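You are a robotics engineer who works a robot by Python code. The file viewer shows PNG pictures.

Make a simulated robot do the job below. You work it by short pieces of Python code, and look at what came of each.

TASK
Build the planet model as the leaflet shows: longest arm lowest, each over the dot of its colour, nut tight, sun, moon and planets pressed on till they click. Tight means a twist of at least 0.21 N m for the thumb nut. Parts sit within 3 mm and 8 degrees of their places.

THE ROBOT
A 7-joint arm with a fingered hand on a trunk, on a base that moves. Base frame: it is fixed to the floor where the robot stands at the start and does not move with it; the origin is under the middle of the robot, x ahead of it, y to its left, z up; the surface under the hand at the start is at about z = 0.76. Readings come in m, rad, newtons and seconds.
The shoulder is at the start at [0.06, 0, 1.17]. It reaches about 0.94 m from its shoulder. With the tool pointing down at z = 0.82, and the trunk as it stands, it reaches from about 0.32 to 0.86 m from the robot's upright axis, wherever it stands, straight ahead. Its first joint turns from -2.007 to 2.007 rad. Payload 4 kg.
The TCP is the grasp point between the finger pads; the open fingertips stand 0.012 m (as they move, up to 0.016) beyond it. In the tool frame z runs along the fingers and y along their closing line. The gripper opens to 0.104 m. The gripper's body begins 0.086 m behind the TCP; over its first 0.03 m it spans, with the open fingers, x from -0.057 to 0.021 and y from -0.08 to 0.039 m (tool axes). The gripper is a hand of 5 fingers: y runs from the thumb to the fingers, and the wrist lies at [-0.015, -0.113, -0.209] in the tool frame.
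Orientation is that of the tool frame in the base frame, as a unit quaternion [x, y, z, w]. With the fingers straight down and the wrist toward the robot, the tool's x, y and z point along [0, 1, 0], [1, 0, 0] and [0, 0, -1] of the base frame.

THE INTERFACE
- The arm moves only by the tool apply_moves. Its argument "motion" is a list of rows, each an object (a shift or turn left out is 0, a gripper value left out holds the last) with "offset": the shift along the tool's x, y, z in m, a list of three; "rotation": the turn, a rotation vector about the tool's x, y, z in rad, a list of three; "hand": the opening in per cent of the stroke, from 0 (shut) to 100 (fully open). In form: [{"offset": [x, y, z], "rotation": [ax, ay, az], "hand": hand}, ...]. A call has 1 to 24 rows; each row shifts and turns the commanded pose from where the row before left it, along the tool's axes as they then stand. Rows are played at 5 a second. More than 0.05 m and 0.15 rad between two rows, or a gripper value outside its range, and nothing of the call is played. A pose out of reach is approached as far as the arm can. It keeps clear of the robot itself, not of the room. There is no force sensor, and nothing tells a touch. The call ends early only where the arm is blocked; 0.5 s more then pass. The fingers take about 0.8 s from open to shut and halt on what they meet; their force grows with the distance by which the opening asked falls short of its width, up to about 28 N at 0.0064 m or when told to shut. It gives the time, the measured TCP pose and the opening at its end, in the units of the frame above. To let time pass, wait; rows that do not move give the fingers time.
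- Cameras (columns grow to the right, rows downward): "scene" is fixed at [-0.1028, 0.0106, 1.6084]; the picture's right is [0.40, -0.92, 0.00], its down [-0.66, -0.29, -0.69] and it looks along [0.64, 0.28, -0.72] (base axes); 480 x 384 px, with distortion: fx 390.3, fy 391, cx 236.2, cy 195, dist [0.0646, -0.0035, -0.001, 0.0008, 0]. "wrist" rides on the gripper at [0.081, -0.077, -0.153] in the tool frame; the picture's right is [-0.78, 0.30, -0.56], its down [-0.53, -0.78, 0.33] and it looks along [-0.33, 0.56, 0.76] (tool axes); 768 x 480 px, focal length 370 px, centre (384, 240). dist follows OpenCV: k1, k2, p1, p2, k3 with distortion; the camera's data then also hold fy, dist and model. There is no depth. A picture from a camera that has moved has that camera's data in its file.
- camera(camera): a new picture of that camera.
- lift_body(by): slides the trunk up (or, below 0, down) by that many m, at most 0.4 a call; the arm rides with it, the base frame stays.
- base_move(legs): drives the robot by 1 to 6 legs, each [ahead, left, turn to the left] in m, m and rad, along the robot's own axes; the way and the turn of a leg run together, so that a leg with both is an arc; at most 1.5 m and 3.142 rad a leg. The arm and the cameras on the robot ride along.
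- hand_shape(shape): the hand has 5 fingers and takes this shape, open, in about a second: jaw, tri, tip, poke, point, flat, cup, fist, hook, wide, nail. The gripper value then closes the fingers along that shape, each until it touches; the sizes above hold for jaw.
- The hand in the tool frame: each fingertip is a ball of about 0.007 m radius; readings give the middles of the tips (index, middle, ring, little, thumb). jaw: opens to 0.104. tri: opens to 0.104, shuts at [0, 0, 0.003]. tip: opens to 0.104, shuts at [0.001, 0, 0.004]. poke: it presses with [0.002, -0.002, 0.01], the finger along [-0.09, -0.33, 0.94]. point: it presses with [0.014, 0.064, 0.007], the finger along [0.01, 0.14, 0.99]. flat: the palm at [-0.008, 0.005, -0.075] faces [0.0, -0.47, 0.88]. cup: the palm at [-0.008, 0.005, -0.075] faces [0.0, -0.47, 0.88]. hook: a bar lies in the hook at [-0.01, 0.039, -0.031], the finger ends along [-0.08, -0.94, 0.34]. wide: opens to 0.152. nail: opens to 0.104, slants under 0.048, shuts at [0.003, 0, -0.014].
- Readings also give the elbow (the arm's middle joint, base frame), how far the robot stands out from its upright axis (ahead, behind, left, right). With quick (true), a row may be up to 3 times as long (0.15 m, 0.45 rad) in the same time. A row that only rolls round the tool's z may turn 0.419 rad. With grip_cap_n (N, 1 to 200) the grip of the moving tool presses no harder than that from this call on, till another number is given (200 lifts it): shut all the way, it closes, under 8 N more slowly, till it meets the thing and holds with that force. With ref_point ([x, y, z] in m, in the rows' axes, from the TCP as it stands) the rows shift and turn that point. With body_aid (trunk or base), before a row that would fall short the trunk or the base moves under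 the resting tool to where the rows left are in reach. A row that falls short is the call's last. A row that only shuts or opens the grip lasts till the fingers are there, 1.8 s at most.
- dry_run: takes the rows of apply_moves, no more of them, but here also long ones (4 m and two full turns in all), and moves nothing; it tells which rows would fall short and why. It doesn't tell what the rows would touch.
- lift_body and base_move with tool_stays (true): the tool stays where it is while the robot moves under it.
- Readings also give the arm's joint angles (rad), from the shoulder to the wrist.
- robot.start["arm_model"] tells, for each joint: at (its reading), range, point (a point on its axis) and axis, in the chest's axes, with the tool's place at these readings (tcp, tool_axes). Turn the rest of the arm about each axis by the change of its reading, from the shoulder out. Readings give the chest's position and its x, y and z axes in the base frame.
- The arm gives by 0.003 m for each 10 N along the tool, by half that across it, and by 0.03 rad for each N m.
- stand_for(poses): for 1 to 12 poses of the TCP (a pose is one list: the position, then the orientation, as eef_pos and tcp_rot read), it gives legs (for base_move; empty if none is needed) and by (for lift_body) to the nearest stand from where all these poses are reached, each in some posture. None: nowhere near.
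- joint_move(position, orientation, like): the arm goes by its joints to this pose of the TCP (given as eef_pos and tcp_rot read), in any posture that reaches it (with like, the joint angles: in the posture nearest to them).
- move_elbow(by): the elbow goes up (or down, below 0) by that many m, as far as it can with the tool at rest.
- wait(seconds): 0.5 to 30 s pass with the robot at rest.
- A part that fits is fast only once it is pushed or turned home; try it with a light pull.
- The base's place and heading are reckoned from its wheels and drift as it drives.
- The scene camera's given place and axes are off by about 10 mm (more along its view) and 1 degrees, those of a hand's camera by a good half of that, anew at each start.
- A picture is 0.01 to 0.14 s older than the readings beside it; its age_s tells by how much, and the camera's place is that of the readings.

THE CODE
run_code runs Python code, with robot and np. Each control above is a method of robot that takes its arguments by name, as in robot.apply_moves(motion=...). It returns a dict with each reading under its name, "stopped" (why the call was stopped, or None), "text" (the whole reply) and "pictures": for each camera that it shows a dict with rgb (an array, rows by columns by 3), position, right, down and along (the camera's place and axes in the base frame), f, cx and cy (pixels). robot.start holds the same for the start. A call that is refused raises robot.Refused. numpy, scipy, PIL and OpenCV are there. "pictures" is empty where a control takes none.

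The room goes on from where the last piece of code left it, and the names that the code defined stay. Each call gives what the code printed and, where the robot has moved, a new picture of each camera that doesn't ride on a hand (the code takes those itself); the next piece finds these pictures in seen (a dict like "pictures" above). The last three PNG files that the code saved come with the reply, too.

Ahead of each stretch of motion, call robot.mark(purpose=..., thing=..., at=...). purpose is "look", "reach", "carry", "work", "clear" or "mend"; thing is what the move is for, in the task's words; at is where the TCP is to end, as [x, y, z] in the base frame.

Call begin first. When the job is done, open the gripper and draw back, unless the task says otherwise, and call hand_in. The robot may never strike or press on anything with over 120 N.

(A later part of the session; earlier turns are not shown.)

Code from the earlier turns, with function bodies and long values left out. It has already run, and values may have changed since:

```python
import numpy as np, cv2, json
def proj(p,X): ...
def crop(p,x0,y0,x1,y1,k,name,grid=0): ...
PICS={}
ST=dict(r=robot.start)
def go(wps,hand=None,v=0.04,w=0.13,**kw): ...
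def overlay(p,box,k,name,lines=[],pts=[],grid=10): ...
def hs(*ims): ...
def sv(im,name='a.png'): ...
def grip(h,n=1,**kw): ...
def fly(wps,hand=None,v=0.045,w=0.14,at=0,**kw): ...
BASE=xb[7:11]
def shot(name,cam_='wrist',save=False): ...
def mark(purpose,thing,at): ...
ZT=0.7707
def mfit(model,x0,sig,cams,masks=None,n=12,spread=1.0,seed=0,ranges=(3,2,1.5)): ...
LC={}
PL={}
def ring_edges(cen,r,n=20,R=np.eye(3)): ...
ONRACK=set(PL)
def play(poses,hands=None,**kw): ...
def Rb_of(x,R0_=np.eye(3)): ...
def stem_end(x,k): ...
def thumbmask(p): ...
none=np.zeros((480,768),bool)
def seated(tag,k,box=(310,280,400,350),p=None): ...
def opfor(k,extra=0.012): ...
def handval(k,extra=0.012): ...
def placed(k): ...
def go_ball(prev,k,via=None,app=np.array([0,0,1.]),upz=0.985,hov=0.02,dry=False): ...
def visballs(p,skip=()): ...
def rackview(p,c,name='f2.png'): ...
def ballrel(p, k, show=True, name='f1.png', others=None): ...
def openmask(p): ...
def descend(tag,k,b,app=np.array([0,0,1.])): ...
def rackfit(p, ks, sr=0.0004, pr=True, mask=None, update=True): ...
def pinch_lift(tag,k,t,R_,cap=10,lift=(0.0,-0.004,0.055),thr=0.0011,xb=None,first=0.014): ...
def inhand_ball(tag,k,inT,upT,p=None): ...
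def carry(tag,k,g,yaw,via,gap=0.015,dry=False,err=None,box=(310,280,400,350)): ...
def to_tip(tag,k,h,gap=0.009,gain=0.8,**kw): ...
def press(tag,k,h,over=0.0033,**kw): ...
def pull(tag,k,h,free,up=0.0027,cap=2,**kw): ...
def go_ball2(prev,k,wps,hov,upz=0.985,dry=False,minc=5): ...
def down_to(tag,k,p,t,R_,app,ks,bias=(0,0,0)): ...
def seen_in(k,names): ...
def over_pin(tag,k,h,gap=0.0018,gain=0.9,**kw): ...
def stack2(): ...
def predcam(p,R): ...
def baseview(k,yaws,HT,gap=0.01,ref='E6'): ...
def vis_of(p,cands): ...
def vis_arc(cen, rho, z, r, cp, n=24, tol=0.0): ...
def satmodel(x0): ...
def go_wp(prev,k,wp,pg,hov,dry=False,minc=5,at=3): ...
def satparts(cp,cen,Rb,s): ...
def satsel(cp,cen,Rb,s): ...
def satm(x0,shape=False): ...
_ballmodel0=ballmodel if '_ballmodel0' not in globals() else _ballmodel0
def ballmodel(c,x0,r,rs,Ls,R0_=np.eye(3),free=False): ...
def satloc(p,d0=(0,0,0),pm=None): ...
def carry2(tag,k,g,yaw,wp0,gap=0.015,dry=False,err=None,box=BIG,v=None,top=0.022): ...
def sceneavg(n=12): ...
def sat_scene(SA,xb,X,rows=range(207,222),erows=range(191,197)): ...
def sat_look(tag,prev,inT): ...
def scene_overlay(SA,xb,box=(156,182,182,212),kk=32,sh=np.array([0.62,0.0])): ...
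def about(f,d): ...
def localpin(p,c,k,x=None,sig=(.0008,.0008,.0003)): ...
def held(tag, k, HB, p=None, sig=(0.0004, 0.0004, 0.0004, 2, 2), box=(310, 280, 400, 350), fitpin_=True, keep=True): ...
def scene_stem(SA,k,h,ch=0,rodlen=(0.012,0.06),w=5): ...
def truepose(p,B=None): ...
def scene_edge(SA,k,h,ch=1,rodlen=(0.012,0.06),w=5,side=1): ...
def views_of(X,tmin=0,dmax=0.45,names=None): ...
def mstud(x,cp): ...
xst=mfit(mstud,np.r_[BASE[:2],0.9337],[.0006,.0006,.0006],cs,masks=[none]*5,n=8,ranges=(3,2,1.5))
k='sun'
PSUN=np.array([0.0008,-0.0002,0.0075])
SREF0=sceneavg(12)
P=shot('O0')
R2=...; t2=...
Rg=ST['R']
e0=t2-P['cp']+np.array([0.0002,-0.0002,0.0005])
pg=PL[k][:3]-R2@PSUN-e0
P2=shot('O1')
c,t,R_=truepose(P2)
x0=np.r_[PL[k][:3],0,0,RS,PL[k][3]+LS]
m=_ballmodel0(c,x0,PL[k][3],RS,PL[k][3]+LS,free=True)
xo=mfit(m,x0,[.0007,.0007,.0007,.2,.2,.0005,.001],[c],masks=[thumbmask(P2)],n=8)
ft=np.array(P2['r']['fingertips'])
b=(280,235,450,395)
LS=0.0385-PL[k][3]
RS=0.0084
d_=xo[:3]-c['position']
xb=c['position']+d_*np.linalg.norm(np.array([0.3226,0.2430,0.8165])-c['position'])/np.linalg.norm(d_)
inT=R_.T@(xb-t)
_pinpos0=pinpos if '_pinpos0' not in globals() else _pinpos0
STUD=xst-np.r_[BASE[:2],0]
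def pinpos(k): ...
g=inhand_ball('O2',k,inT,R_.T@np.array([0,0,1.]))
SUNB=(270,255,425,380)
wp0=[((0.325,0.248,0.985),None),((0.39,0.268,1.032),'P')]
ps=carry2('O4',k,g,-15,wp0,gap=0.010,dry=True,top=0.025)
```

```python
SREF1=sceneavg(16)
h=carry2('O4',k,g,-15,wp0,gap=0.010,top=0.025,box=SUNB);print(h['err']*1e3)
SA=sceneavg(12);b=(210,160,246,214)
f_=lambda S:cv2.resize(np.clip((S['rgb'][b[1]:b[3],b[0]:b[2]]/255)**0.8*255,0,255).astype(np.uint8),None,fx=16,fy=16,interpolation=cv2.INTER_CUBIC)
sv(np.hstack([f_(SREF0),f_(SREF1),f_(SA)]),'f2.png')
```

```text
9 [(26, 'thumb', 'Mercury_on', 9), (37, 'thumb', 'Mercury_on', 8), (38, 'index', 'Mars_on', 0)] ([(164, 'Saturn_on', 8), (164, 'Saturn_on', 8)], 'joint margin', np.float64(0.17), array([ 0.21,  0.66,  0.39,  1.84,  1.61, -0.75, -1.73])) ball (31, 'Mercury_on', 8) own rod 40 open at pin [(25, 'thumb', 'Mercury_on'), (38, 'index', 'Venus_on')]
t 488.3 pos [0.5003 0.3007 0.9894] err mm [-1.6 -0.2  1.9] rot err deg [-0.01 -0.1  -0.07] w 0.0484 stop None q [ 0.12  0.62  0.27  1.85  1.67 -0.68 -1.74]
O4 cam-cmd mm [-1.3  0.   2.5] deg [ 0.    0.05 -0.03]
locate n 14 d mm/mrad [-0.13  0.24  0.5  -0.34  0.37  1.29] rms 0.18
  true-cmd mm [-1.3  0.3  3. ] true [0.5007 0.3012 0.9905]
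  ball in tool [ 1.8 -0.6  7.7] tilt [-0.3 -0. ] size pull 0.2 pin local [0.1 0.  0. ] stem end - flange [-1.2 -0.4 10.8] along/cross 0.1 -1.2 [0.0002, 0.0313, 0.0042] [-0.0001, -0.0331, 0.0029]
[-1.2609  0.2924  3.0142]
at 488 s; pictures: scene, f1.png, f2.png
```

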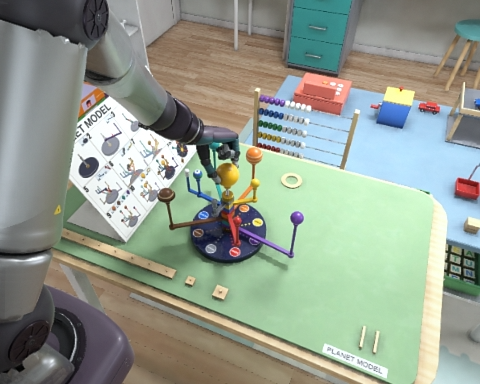

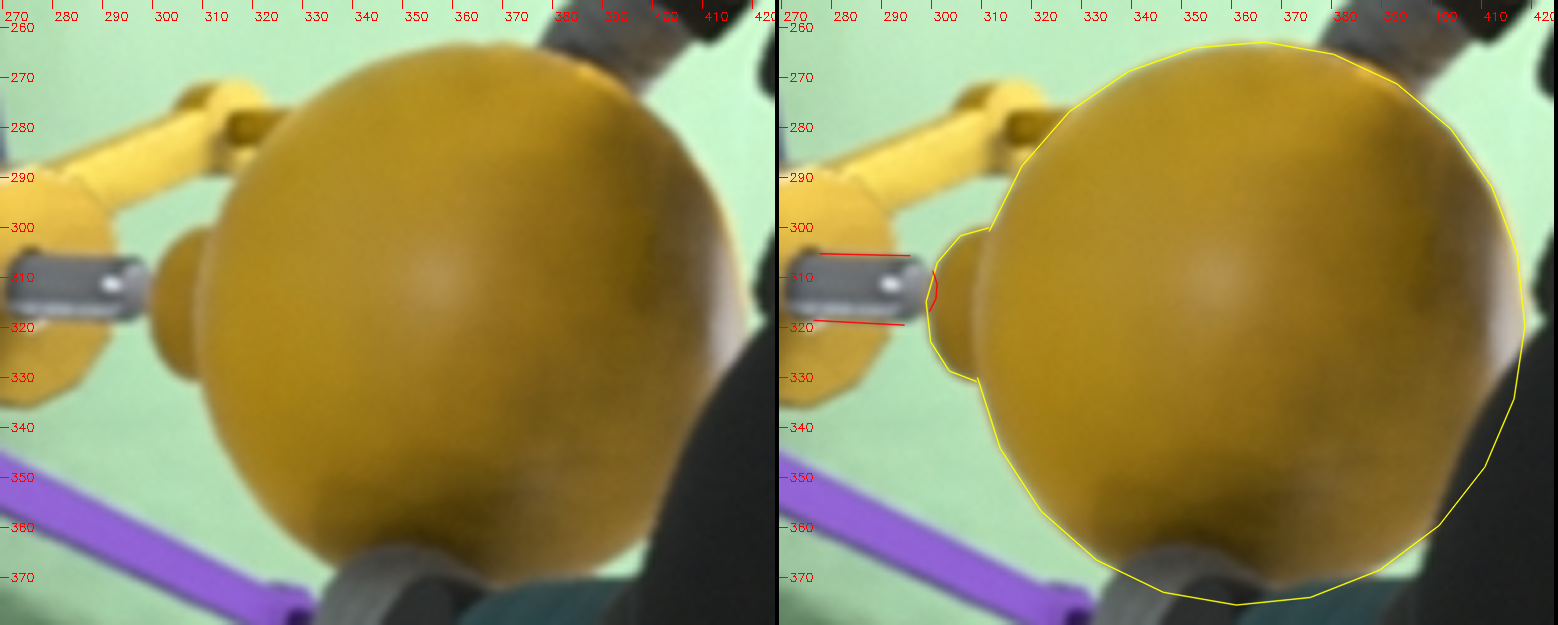

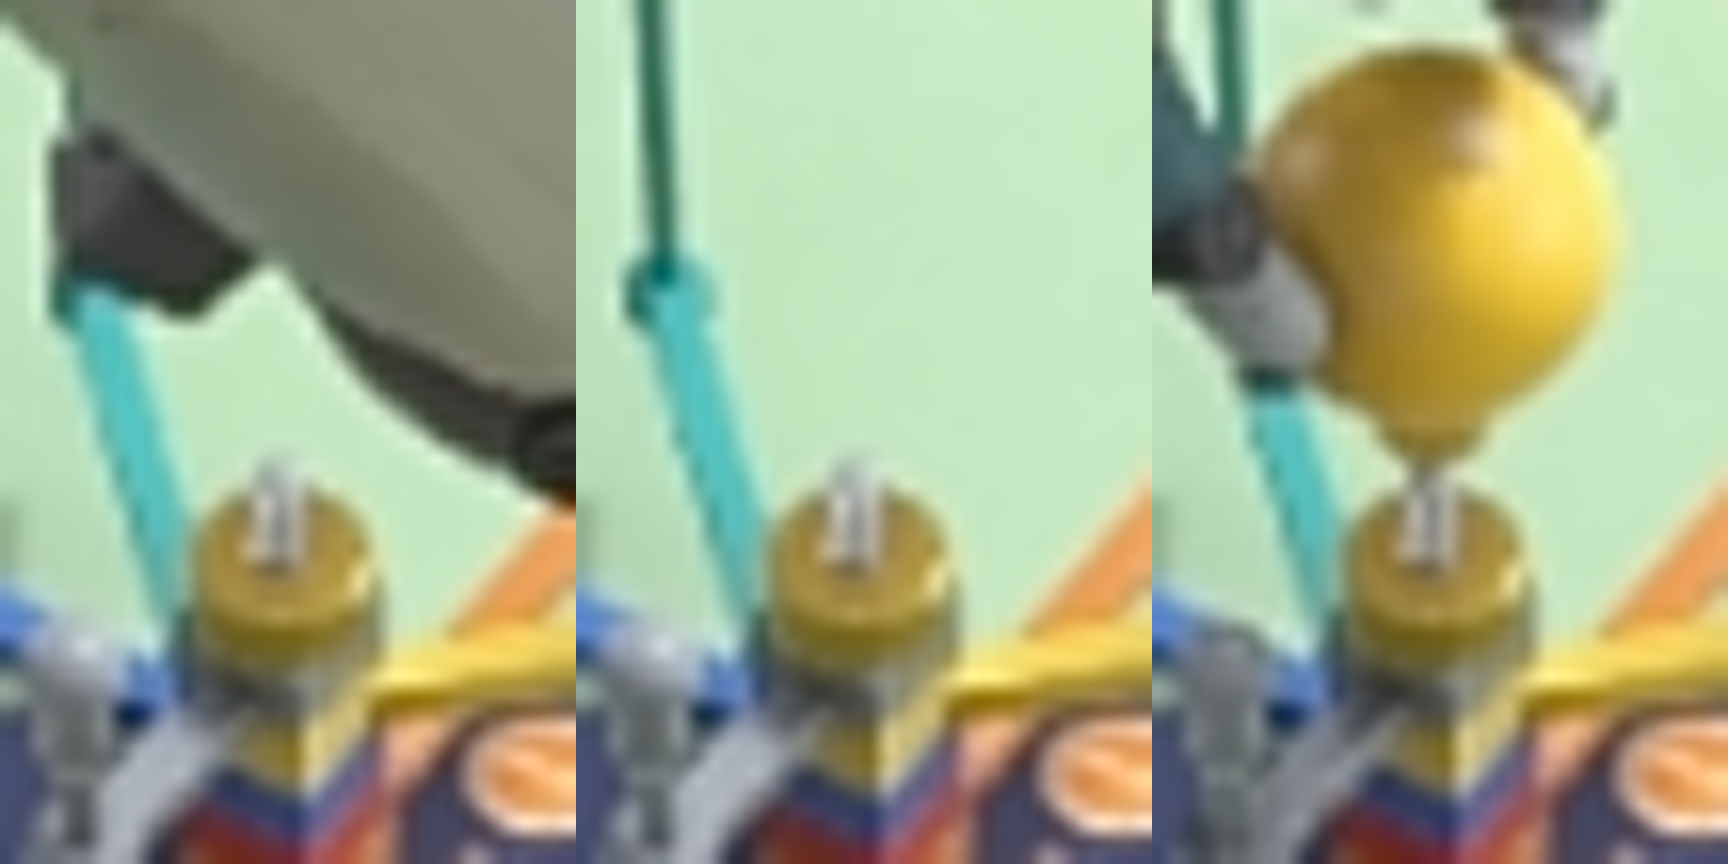

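```python
def scene_sun(SA,h,rows=None):
    I=SA['rgb'][:,:,2];X=pinpos('sun');A=proj(SA,np.array([X-[0,0,0.02],X,X+[0,0,0.04]]));sl=(A[0,0]-A[2,0])/(A[0,1]-A[2,1]);ax=lambda y:A[1,0]+sl*(y-A[1,1]);mm=np.linalg.norm(X-SA['position'])/SA['f']*1e3
    v=X-SA['position'];rt=np.array([v[1],-v[0],0]);rt/=np.linalg.norm(rt);ue=proj(SA,stem_end(h['x'],'sun'));uc=proj(SA,h['x'][:3])
    print('wrist: stem end',round(float(h['off']@rt)*1e3,2),'centre',round(float((h['x'][:3]-h['X'])@rt)*1e3,2),'rows: centre',uc[1].round(1),'stem end',ue[1].round(1),'stud',A[1,1].round(1))
    def edges(I,y):
        x0=int(round(ax(y)+0.7));out=[]
        for s in (-1,1):
            seg=I[y,x0+s*np.arange(0,15)];j=next((j for j in range(2,12) if seg[j]>150 and seg[j+1]>150),None)
            if j is None: return None
            bg=seg[j+1:j+3].mean();fg=seg[max(0,j-4):j-1].mean() if j>2 else seg[0];j0=max(0,j-2);out.append(x0+s*(j0-0.5+np.clip((bg-seg[j0:j+2])/(bg-fg),-0.3,1.3).sum()))
        return out
    for y in rows or range(int(ue[1])-5,int(A[1,1])+8):
        e=edges(I,y)
        if e: print('  row',y,'mid mm',round((np.mean(e)-ax(y))*mm,2),'width',round((e[1]-e[0])*mm,1))
scene_sun(SA,h)
```

```text
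wrist: stem end -0.16 centre -0.38 rows: centre 174.6 stem end 186.3 stud 189.1
  row 185 mid mm 2.7 width 25.4
  row 186 mid mm 3.04 width 19.0
  row 187 mid mm 3.0 width 15.9
  row 188 mid mm 3.41 width 12.3
  row 189 mid mm 2.27 width 6.3
  row 190 mid mm 2.89 width 10.9
  row 191 mid mm 3.66 width 21.8
  row 192 mid mm 3.14 width 24.5
  row 193 mid mm 3.61 width 25.6
  row 194 mid mm 0.62 width 32.4
  row 195 mid mm 0.32 width 31.9
  row 196 mid mm 0.69 width 32.5
at 488 s; pictures: none, as the robot has not moved
```

```python
h=to_tip('O5',k,h,gap=0.002,gain=0.55,box=SUNB);print(h['err']*1e3);SA=sceneavg(12);scene_sun(SA,h)
```

```text
t 489.3 pos [0.5016 0.3009 0.9816] err mm [-1.  -0.3  2.9] rot err deg [-0.01 -0.1  -0.07] w 0.0484 stop None q [ 0.11  0.64  0.26  1.85  1.64 -0.68 -1.7 ]
O5 cam-cmd mm [ 0.7 -1.6  2.4] deg [-0.05 -0.09  0.02]
locate n 16 d mm/mrad [-0.9   1.36 -0.23  0.02  0.77  0.66] rms 0.15
  true-cmd mm [-0.1 -0.2  2.2] true [0.5025 0.301  0.9809]
  ball in tool [ 1.8 -0.7  7.7] tilt [ 0.2 -0.2] size pull 0.2 pin local [-0.1 -0.  -0. ] stem end - flange [ 0.9 -0.2  1.2] along/cross 0.4 0.8 [0.0002, 0.0313, 0.0042] [-0.0001, -0.0331, 0.0029]
[-0.1376 -0.1689  2.1819]
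wrist: stem end 0.6 centre 0.67 rows: centre 177.1 stem end 188.6 stud 189.1
  row 186 mid mm -1.52 width 46.8
  row 187 mid mm 3.88 width 27.4
  row 188 mid mm 3.43 width 21.9
  row 189 mid mm 3.88 width 17.2
  row 190 mid mm 3.64 width 16.3
  row 191 mid mm 3.38 width 20.2
  row 192 mid mm 3.16 width 24.3
  row 193 mid mm 3.6 width 25.6
  row 194 mid mm 0.78 width 32.2
  row 195 mid mm 0.42 width 31.7
  row 196 mid mm 0.72 width 32.3
at 489 s; pictures: scene, f1.png
```

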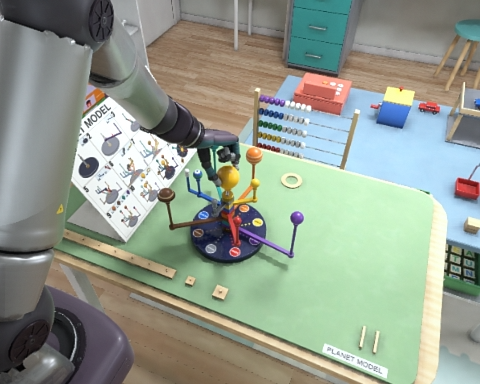

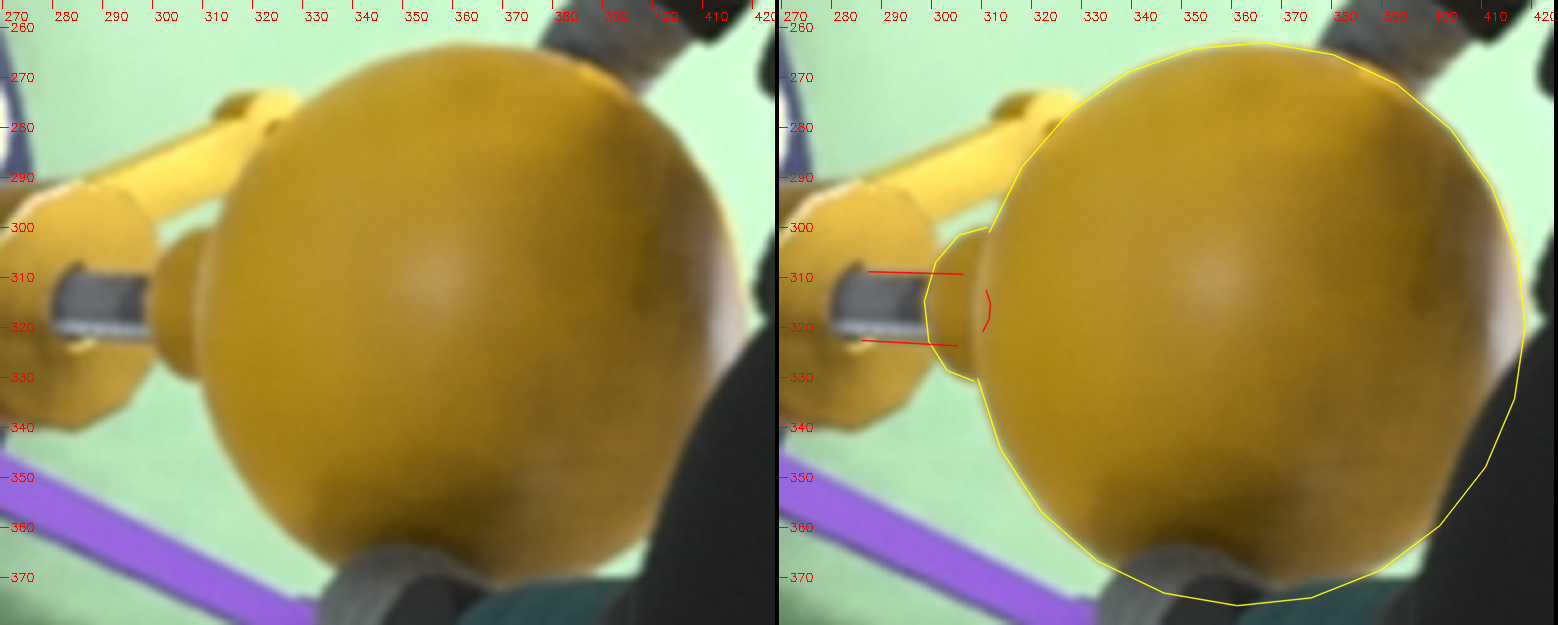

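```python
mark('work','sun',pinpos('sun')+[0,0,0.0385+0.007-0.008])
p0=ST['p'].copy();d=np.array([-0.0010,0.0001,0])
play([(p0+d+[0,0,-z],ST['R']) for z in (0.0003,0.0017,0.0035,0.0055)])
h=held('O6',k,h['HB'],box=SUNB);print(h['err']*1e3)
```

```text
t 490.5 pos [0.5017 0.3003 0.9762] err mm [ 0.1 -0.9  3. ] rot err deg [ 0.15 -0.12 -0.08] w 0.0482 stop None q [ 0.1   0.65  0.26  1.85  1.62 -0.68 -1.68]
O6 cam-cmd mm [-0.1 -0.5  1.9] deg [ 0.07  0.02 -0.14]
locate n 15 d mm/mrad [-0.39  0.29  0.46 -0.58  0.82  2.8 ] rms 0.16
  true-cmd mm [-0.1 -0.2  2.4] true [0.5015 0.301  0.9756]
  ball in tool [ 1.7 -0.7  7.7] tilt [ 1.1 -0.3] size pull 0.2 pin local [0.1 0.  0. ] stem end - flange [-0.3  0.4 -4.1] along/cross -0.4 -0.2 [0.0002, 0.0313, 0.0042] [-0.0001, -0.0331, 0.0029]
[-0.1062 -0.1956  2.4033]
at 491 s; pictures: scene, f1.png
```

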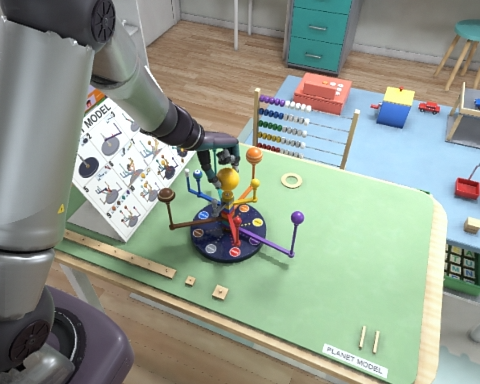

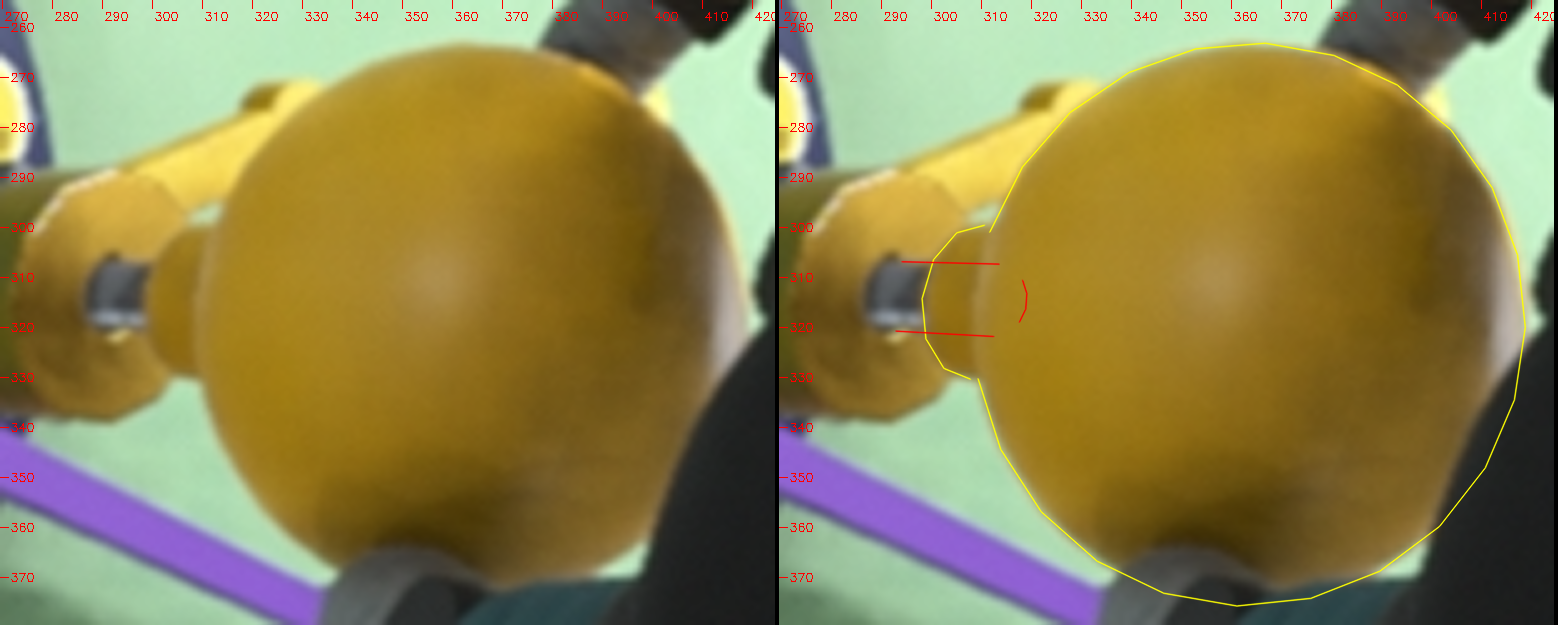

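```python
p0=ST['p'].copy()
play([(p0+[-0.0001,0,-z],ST['R']) for z in (0.002,0.004,0.0057,0.007)])
h=held('O7',k,h['HB'],sig=(.0008,.0008,.0008,2,2),box=SUNB);print(h['err']*1e3)
```

```text
t 491.8 pos [0.5009 0.3025 0.9707] err mm [-0.5  1.2  4.5] rot err deg [ 0.06 -0.19 -0.06] w 0.0482 stop None q [ 0.1   0.67  0.26  1.85  1.6  -0.68 -1.66]
O7 cam-cmd mm [-0.9  1.2  3.3] deg [ 0.02 -0.12 -0.04]
locate n 13 d mm/mrad [ 0.8  -0.36  1.08 -0.97  0.18  2.04] rms 0.16
  true-cmd mm [0.2 0.8 4.5] true [0.5016 0.3021 0.9707]
  ball in tool [ 1.3 -0.5  7.4] tilt [ 0.9 -0. ] size pull 0.2 pin local [0. 0. 0.] stem end - flange [-0.   1.  -8.5] along/cross -1.0 0.2 [0.0002, 0.0313, 0.0042] [-0.0011, -0.0336, 0.0029]
[0.1821 0.8492 4.5357]
at 492 s; pictures: scene, f1.png
```

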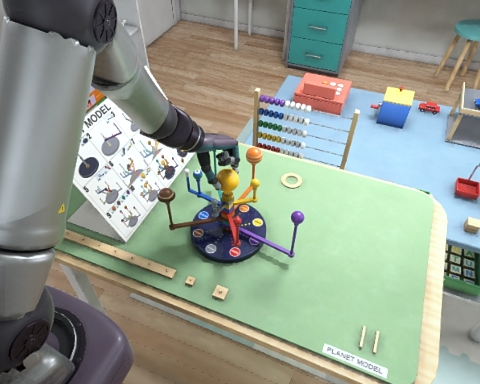

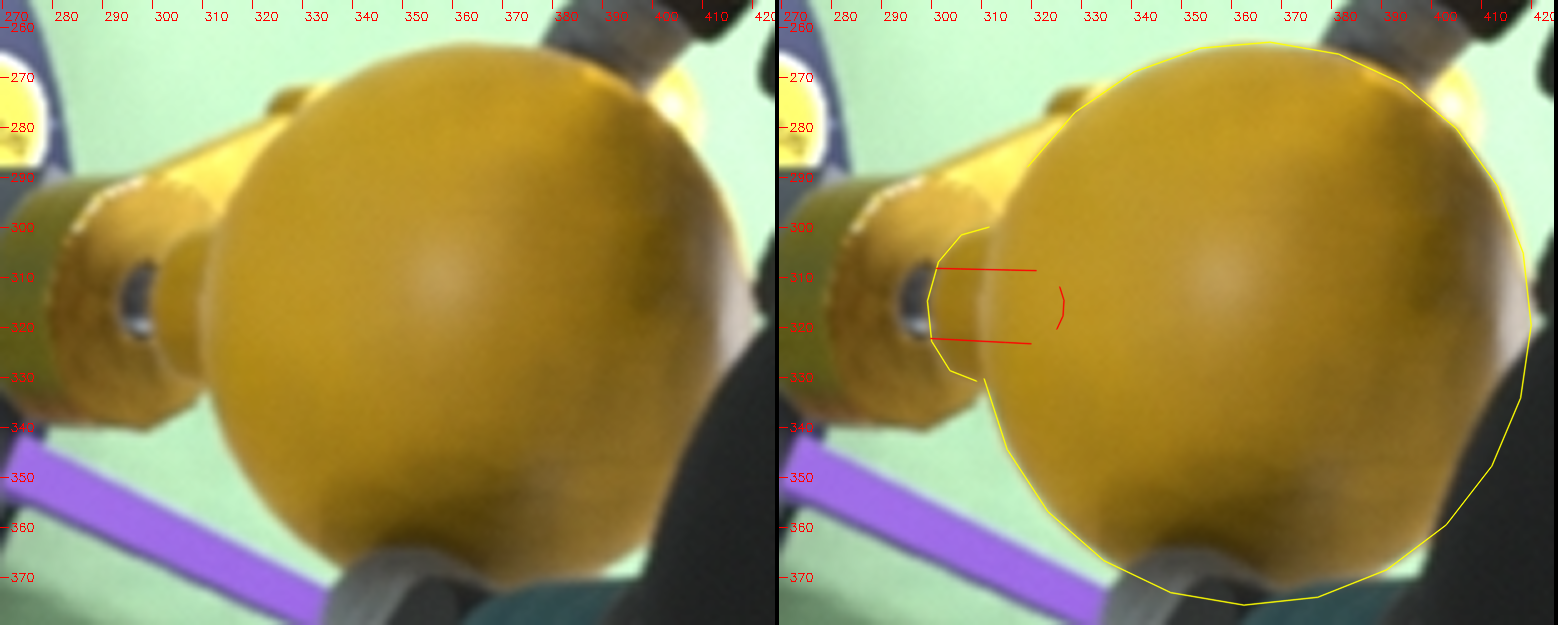

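```python
p0=ST['p'].copy()
play([(p0+[0,-0.0003,-z],ST['R']) for z in (0.0014,0.0026)])
h=held('O8',k,h['HB'],sig=(.0008,.0008,.0008,2,2),box=SUNB);print(h['err']*1e3)
b=(272,288,322,342);sv(hs(*[np.array(crop(PICS[n],*b,11,None,10)) for n in ('O6','O7','O8')]),'f2.png')
```

```text
t 492.4 pos [0.5025 0.3016 0.9701] err mm [1.1 0.6 6.6] rot err deg [-0.19 -0.24 -0.03] w 0.0482 stop None q [ 0.1   0.67  0.25  1.85  1.6  -0.68 -1.66]
O8 cam-cmd mm [0.1 1.3 5.2] deg [-0.01 -0.12 -0.17]
locate n 16 d mm/mrad [ 0.08  0.07  0.9  -0.91  0.62  3.05] rms 0.15
  true-cmd mm [0.6 1.4 6.2] true [0.5021 0.3024 0.9698]
  ball in tool [ 0.7 -0.6  7.2] tilt [0.7 0. ] size pull 0.1 pin local [0. 0. 0.] stem end - flange [ 0.2  0.7 -9. ] along/cross -0.6 0.3 [0.0002, 0.0313, 0.0042] [-0.0014, -0.0343, 0.0027]
[0.6218 1.4051 6.2135]
at 492 s; pictures: scene, f1.png, f2.png
```

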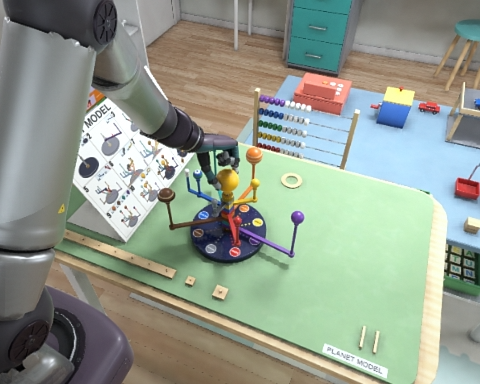

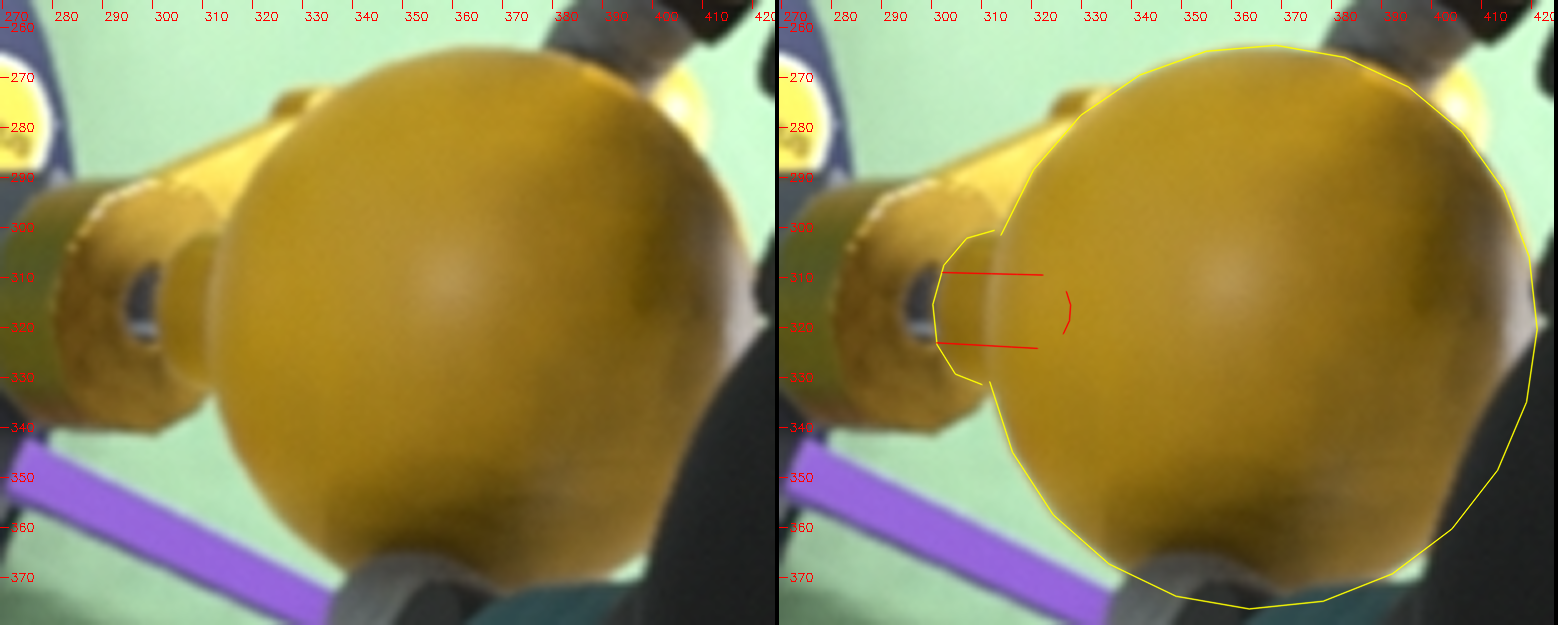

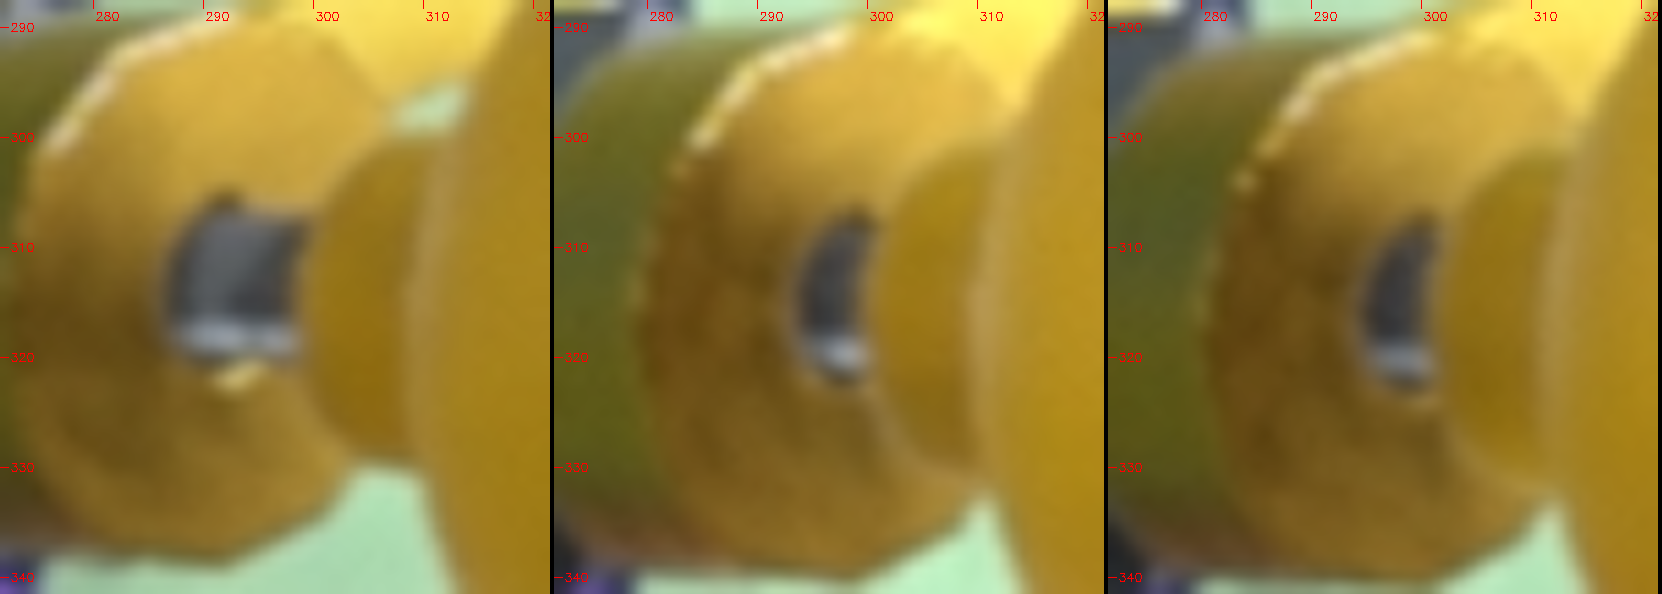

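```python
play([(ST['p']+[0,0,z],ST['R']) for z in (0.004,0.0064,0.0085)],[0,None,None],grip_cap_n=3)
h=held('O9',k,h['HB'],sig=(.002,.002,.003,1,1),box=SUNB) if False else None
p=shot('O9');c,t,R_=truepose(p);LC['O9']=c;r=PL[k][3];x0=np.r_[pinpos(k)+[0,0,0.0385-0.009],0,0];m=ballmodel(c,x0,r,RS,r+LS)
x=mfit(m,x0,[.0003,.0003,.003,.3,.3],[c],masks=[thumbmask(p)],n=8,ranges=(4,3,2,1.5));print('depth',((pinpos(k)-stem_end(x,k))*1e3).round(1),'in tool',(R_.T@(x[:3]-t)*1e3).round(1))
b=(272,288,322,342);sv(hs(*[np.array(crop(PICS[n],*b,11,None,10)) for n in ('O7','O8','O9')]),'f2.png');sv(hs(crop(PICS['O8'],*SUNB,5,None,10),crop(p,*SUNB,5,None,10)),'f1.png')
```

```text
t 493.6 pos [0.5006 0.3012 0.9727] err mm [-0.9  0.3  0.7] rot err deg [ 0.15 -0.09  0.08] w 0.0501 stop None q [ 0.1   0.66  0.26  1.86  1.61 -0.67 -1.67]
O9 cam-cmd mm [-0.1 -0.8  1. ] deg [ 0.01 -0.16  0.15]
locate n 13 d mm/mrad [-0.84  0.94 -0.05 -0.1   0.69  0.63] rms 0.16
  true-cmd mm [-0.9  0.1  1. ] true [0.5006 0.3011 0.973 ]
scores [66, 66, 66, 66, 66]
fit [ 0.5005  0.3002  0.963   0.042  -0.0976] sd [0.     0.0001 0.0001 0.1383 0.1333] med 0.18 87
depth [ 0.2 -0.2  8.9] in tool [3.3 0.1 9.4]
at 494 s; pictures: scene, f2.png, f1.png
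```

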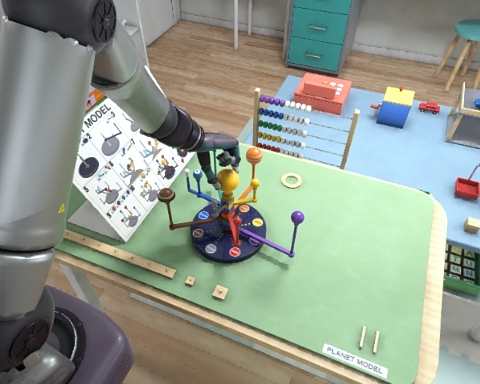

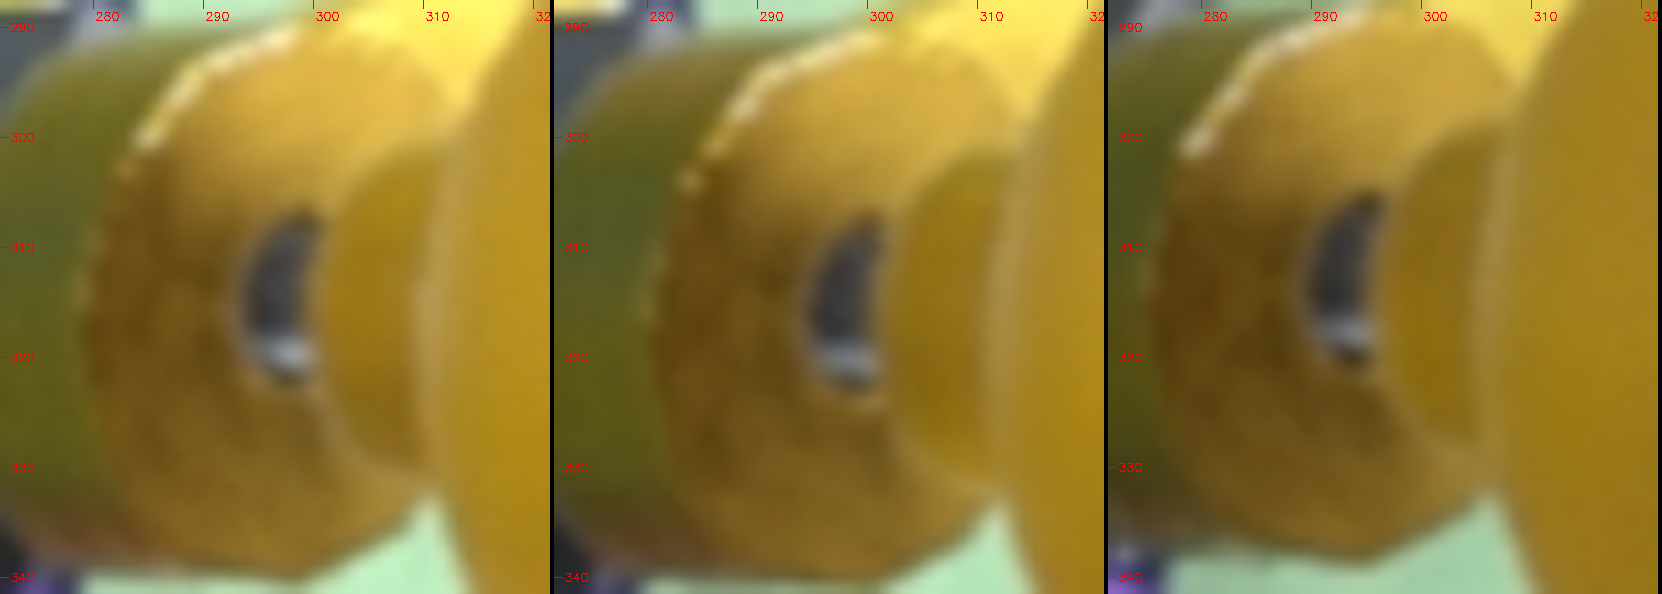

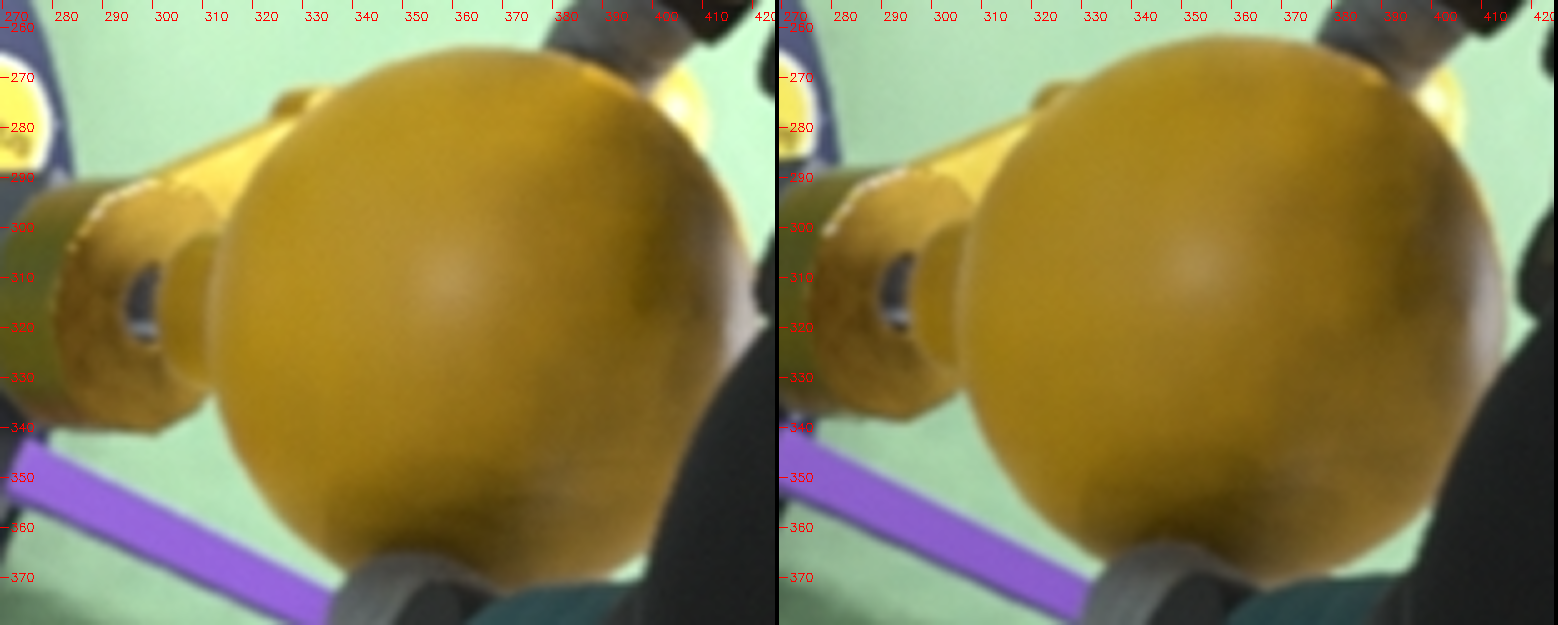

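```python
RING=np.array([0.756,0.201,ZT+0.002]);vr=views_of(RING,dmax=0.45);print([(v,v[0] in LC) for v in vr])
ims=[];sel=[v for v in vr if v[0] in LC];sel.sort(key=lambda v:v[1])
seen_=[];use=[]
for v in sel:
    key=v[0][0]+str(v[3]//6)
    if key in seen_: continue
    seen_.append(key);use.append(v)
for n,d,u,el in use[:12]:
    c_=LC[n];w=int(0.045*370/d);u=np.clip(np.array(u),[w,w],[768-w,480-w]);im=cv2.resize(np.array(crop(PICS[n],u[0]-w,u[1]-w,u[0]+w,u[1]+w,5,None,0)),(450,450));cv2.putText(im,f'{n} {el}',(5,440),0,0.8,(255,0,0),2);ims.append(im)
while len(ims)%4: ims.append(ims[0]*0)
sv(np.vstack([np.hstack(ims[i:i+4]) for i in range(0,len(ims),4)]),'f1.png')
```

```text
[(('L1', 0.371, (574, 80), 69), True), (('C4', 0.369, (521, 153), 34), False), (('C5', 0.358, (528, 143), 32), False), (('C6', 0.358, (528, 143), 32), False), (('D7', 0.324, (82, 137), 55), False), (('D8', 0.299, (67, 126), 54), False), (('D9', 0.272, (58, 96), 51), False), (('D10', 0.275, (88, 117), 40), False), (('D11', 0.271, (87, 112), 39), False), (('E6b', 0.37, (523, 155), 36), False), (('E6c', 0.368, (523, 155), 36), False), (('J1', 0.318, (128, 41), 43), False), (('N14_4', 0.421, (349, 122), 42), False), (('N14_5', 0.321, (171, 66), 48), False), (('N16_4', 0.426, (358, 127), 42), False), (('N16_5', 0.329, (183, 67), 47), True), (('N19_3', 0.427, (359, 128), 42), True), (('N19_4', 0.405, (319, 105), 43), True), (('N19_5', 0.37, (260, 81), 45), True), (('N20', 0.371, (261, 81), 45), True), (('V4', 0.386, (255, 122), 39), True), (('V5', 0.382, (260, 122), 38), True), (('V6', 0.38, (263, 120), 37), True), (('V7', 0.377, (266, 119), 37), True), (('V8', 0.378, (265, 119), 37), True), (('U4', 0.398, (285, 201), 50), True), (('U5', 0.393, (289, 200), 49), True), (('U6', 0.388, (293, 199), 48),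 True), (('U7', 0.386, (296, 198), 48), True), (('U8', 0.388, (293, 198), 48), True)]
at 494 s; pictures: f1.png
```

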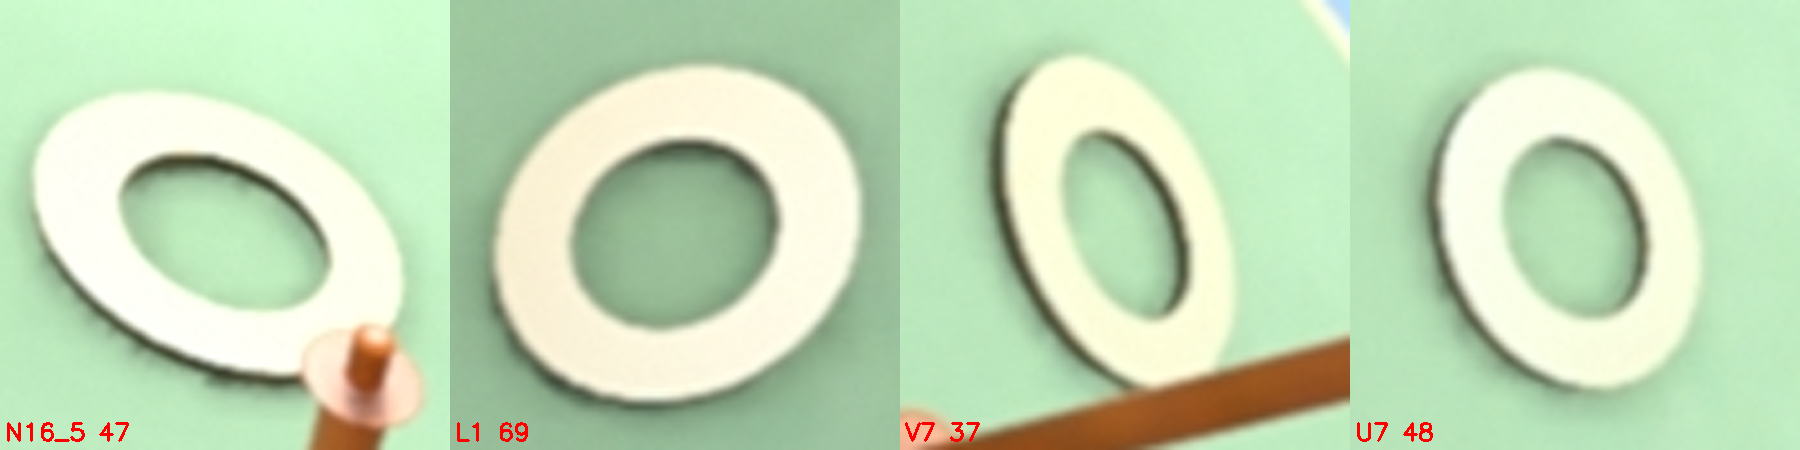

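```python
def ringE(cp,cen,Rb,ro,ri,th,n=28,sides=True):
    # cen: middle of the top face
    up=Rb[:,2];T_o=ring_edges(cen,ro,n,Rb);T_i=ring_edges(cen,ri,n,Rb);B_o=ring_edges(cen-up*th,ro,n,Rb);B_i=ring_edges(cen-up*th,ri,n,Rb);return T_o,T_i,B_o,B_i
def ringm(x0,shape=None):
    sel={}
    def m(x,cp):
        s=x[5:] if shape is None else shape;key=tuple(np.round(cp,4))
        if key not in sel:
            s0=x0[5:] if shape is None else shape;P0=ringE(cp,x0[:3],Rb_of(x0),*s0);up=Rb_of(x0)[:,2];hz=cp-x0[:3];hz=hz-up*(hz@up);hz/=np.linalg.norm(hz);cs=lambda e,r:(e.mean(0)-x0[:3])@hz/r
            sel[key]=[list(range(28)),list(range(28)),[i for i,e in enumerate(P0[2]) if cs(e,s0[0])>0.6],[i for i,e in enumerate(P0[3]) if cs(e,s0[1])<-0.6]]
        return [P_[i] for P_,q in zip(ringE(cp,x[:3],Rb_of(x),*s),sel[key]) for i in q]
    return m
ns=['N16_5','L1','V7','U7','N20','N19_4','S11'];cs=[LC[n] for n in ns[:6]]
x0=np.array([0.756,0.201,ZT+0.0025,0,0,0.032,0.0185,0.0025]);best=None
xr=mfit(ringm(x0),x0,[.003,.003,.001,.1,.1,.002,.001,.0007],cs,masks=[none]*6,n=10,ranges=(6,4,3,2,1.5));print((xr*1e3).round(2),ZT)
ims=[]
for n,c_ in zip(ns,cs):
    d=(xr[:3]-c_['position'])@c_['along'];w=int(0.047*370/d);u=np.clip(proj(c_,xr[:3]).astype(int),[w,w],[768-w,480-w]);ims.append(cv2.resize(np.array(overlay(c_,(u[0]-w,u[1]-w,u[0]+w,u[1]+w),6,None,ringm(xr)(xr,c_['position']),grid=0)),(560,560)))
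sv(np.vstack([np.hstack(ims[i:i+3]) for i in (0,3)]),'f1.png')
```

```text
scores [483, 483, 483, 483, 483]
fit [0.7544 0.2025 0.7751 0.006  0.0023 0.032  0.0183 0.0003] sd [0.0001 0.0001 0.0001 0.047  0.0472 0.     0.     0.0001] med 0.22 664
[754.38 202.49 775.15   5.95   2.28  32.01  18.26   0.34] 0.7707
at 494 s; pictures: f1.png
```

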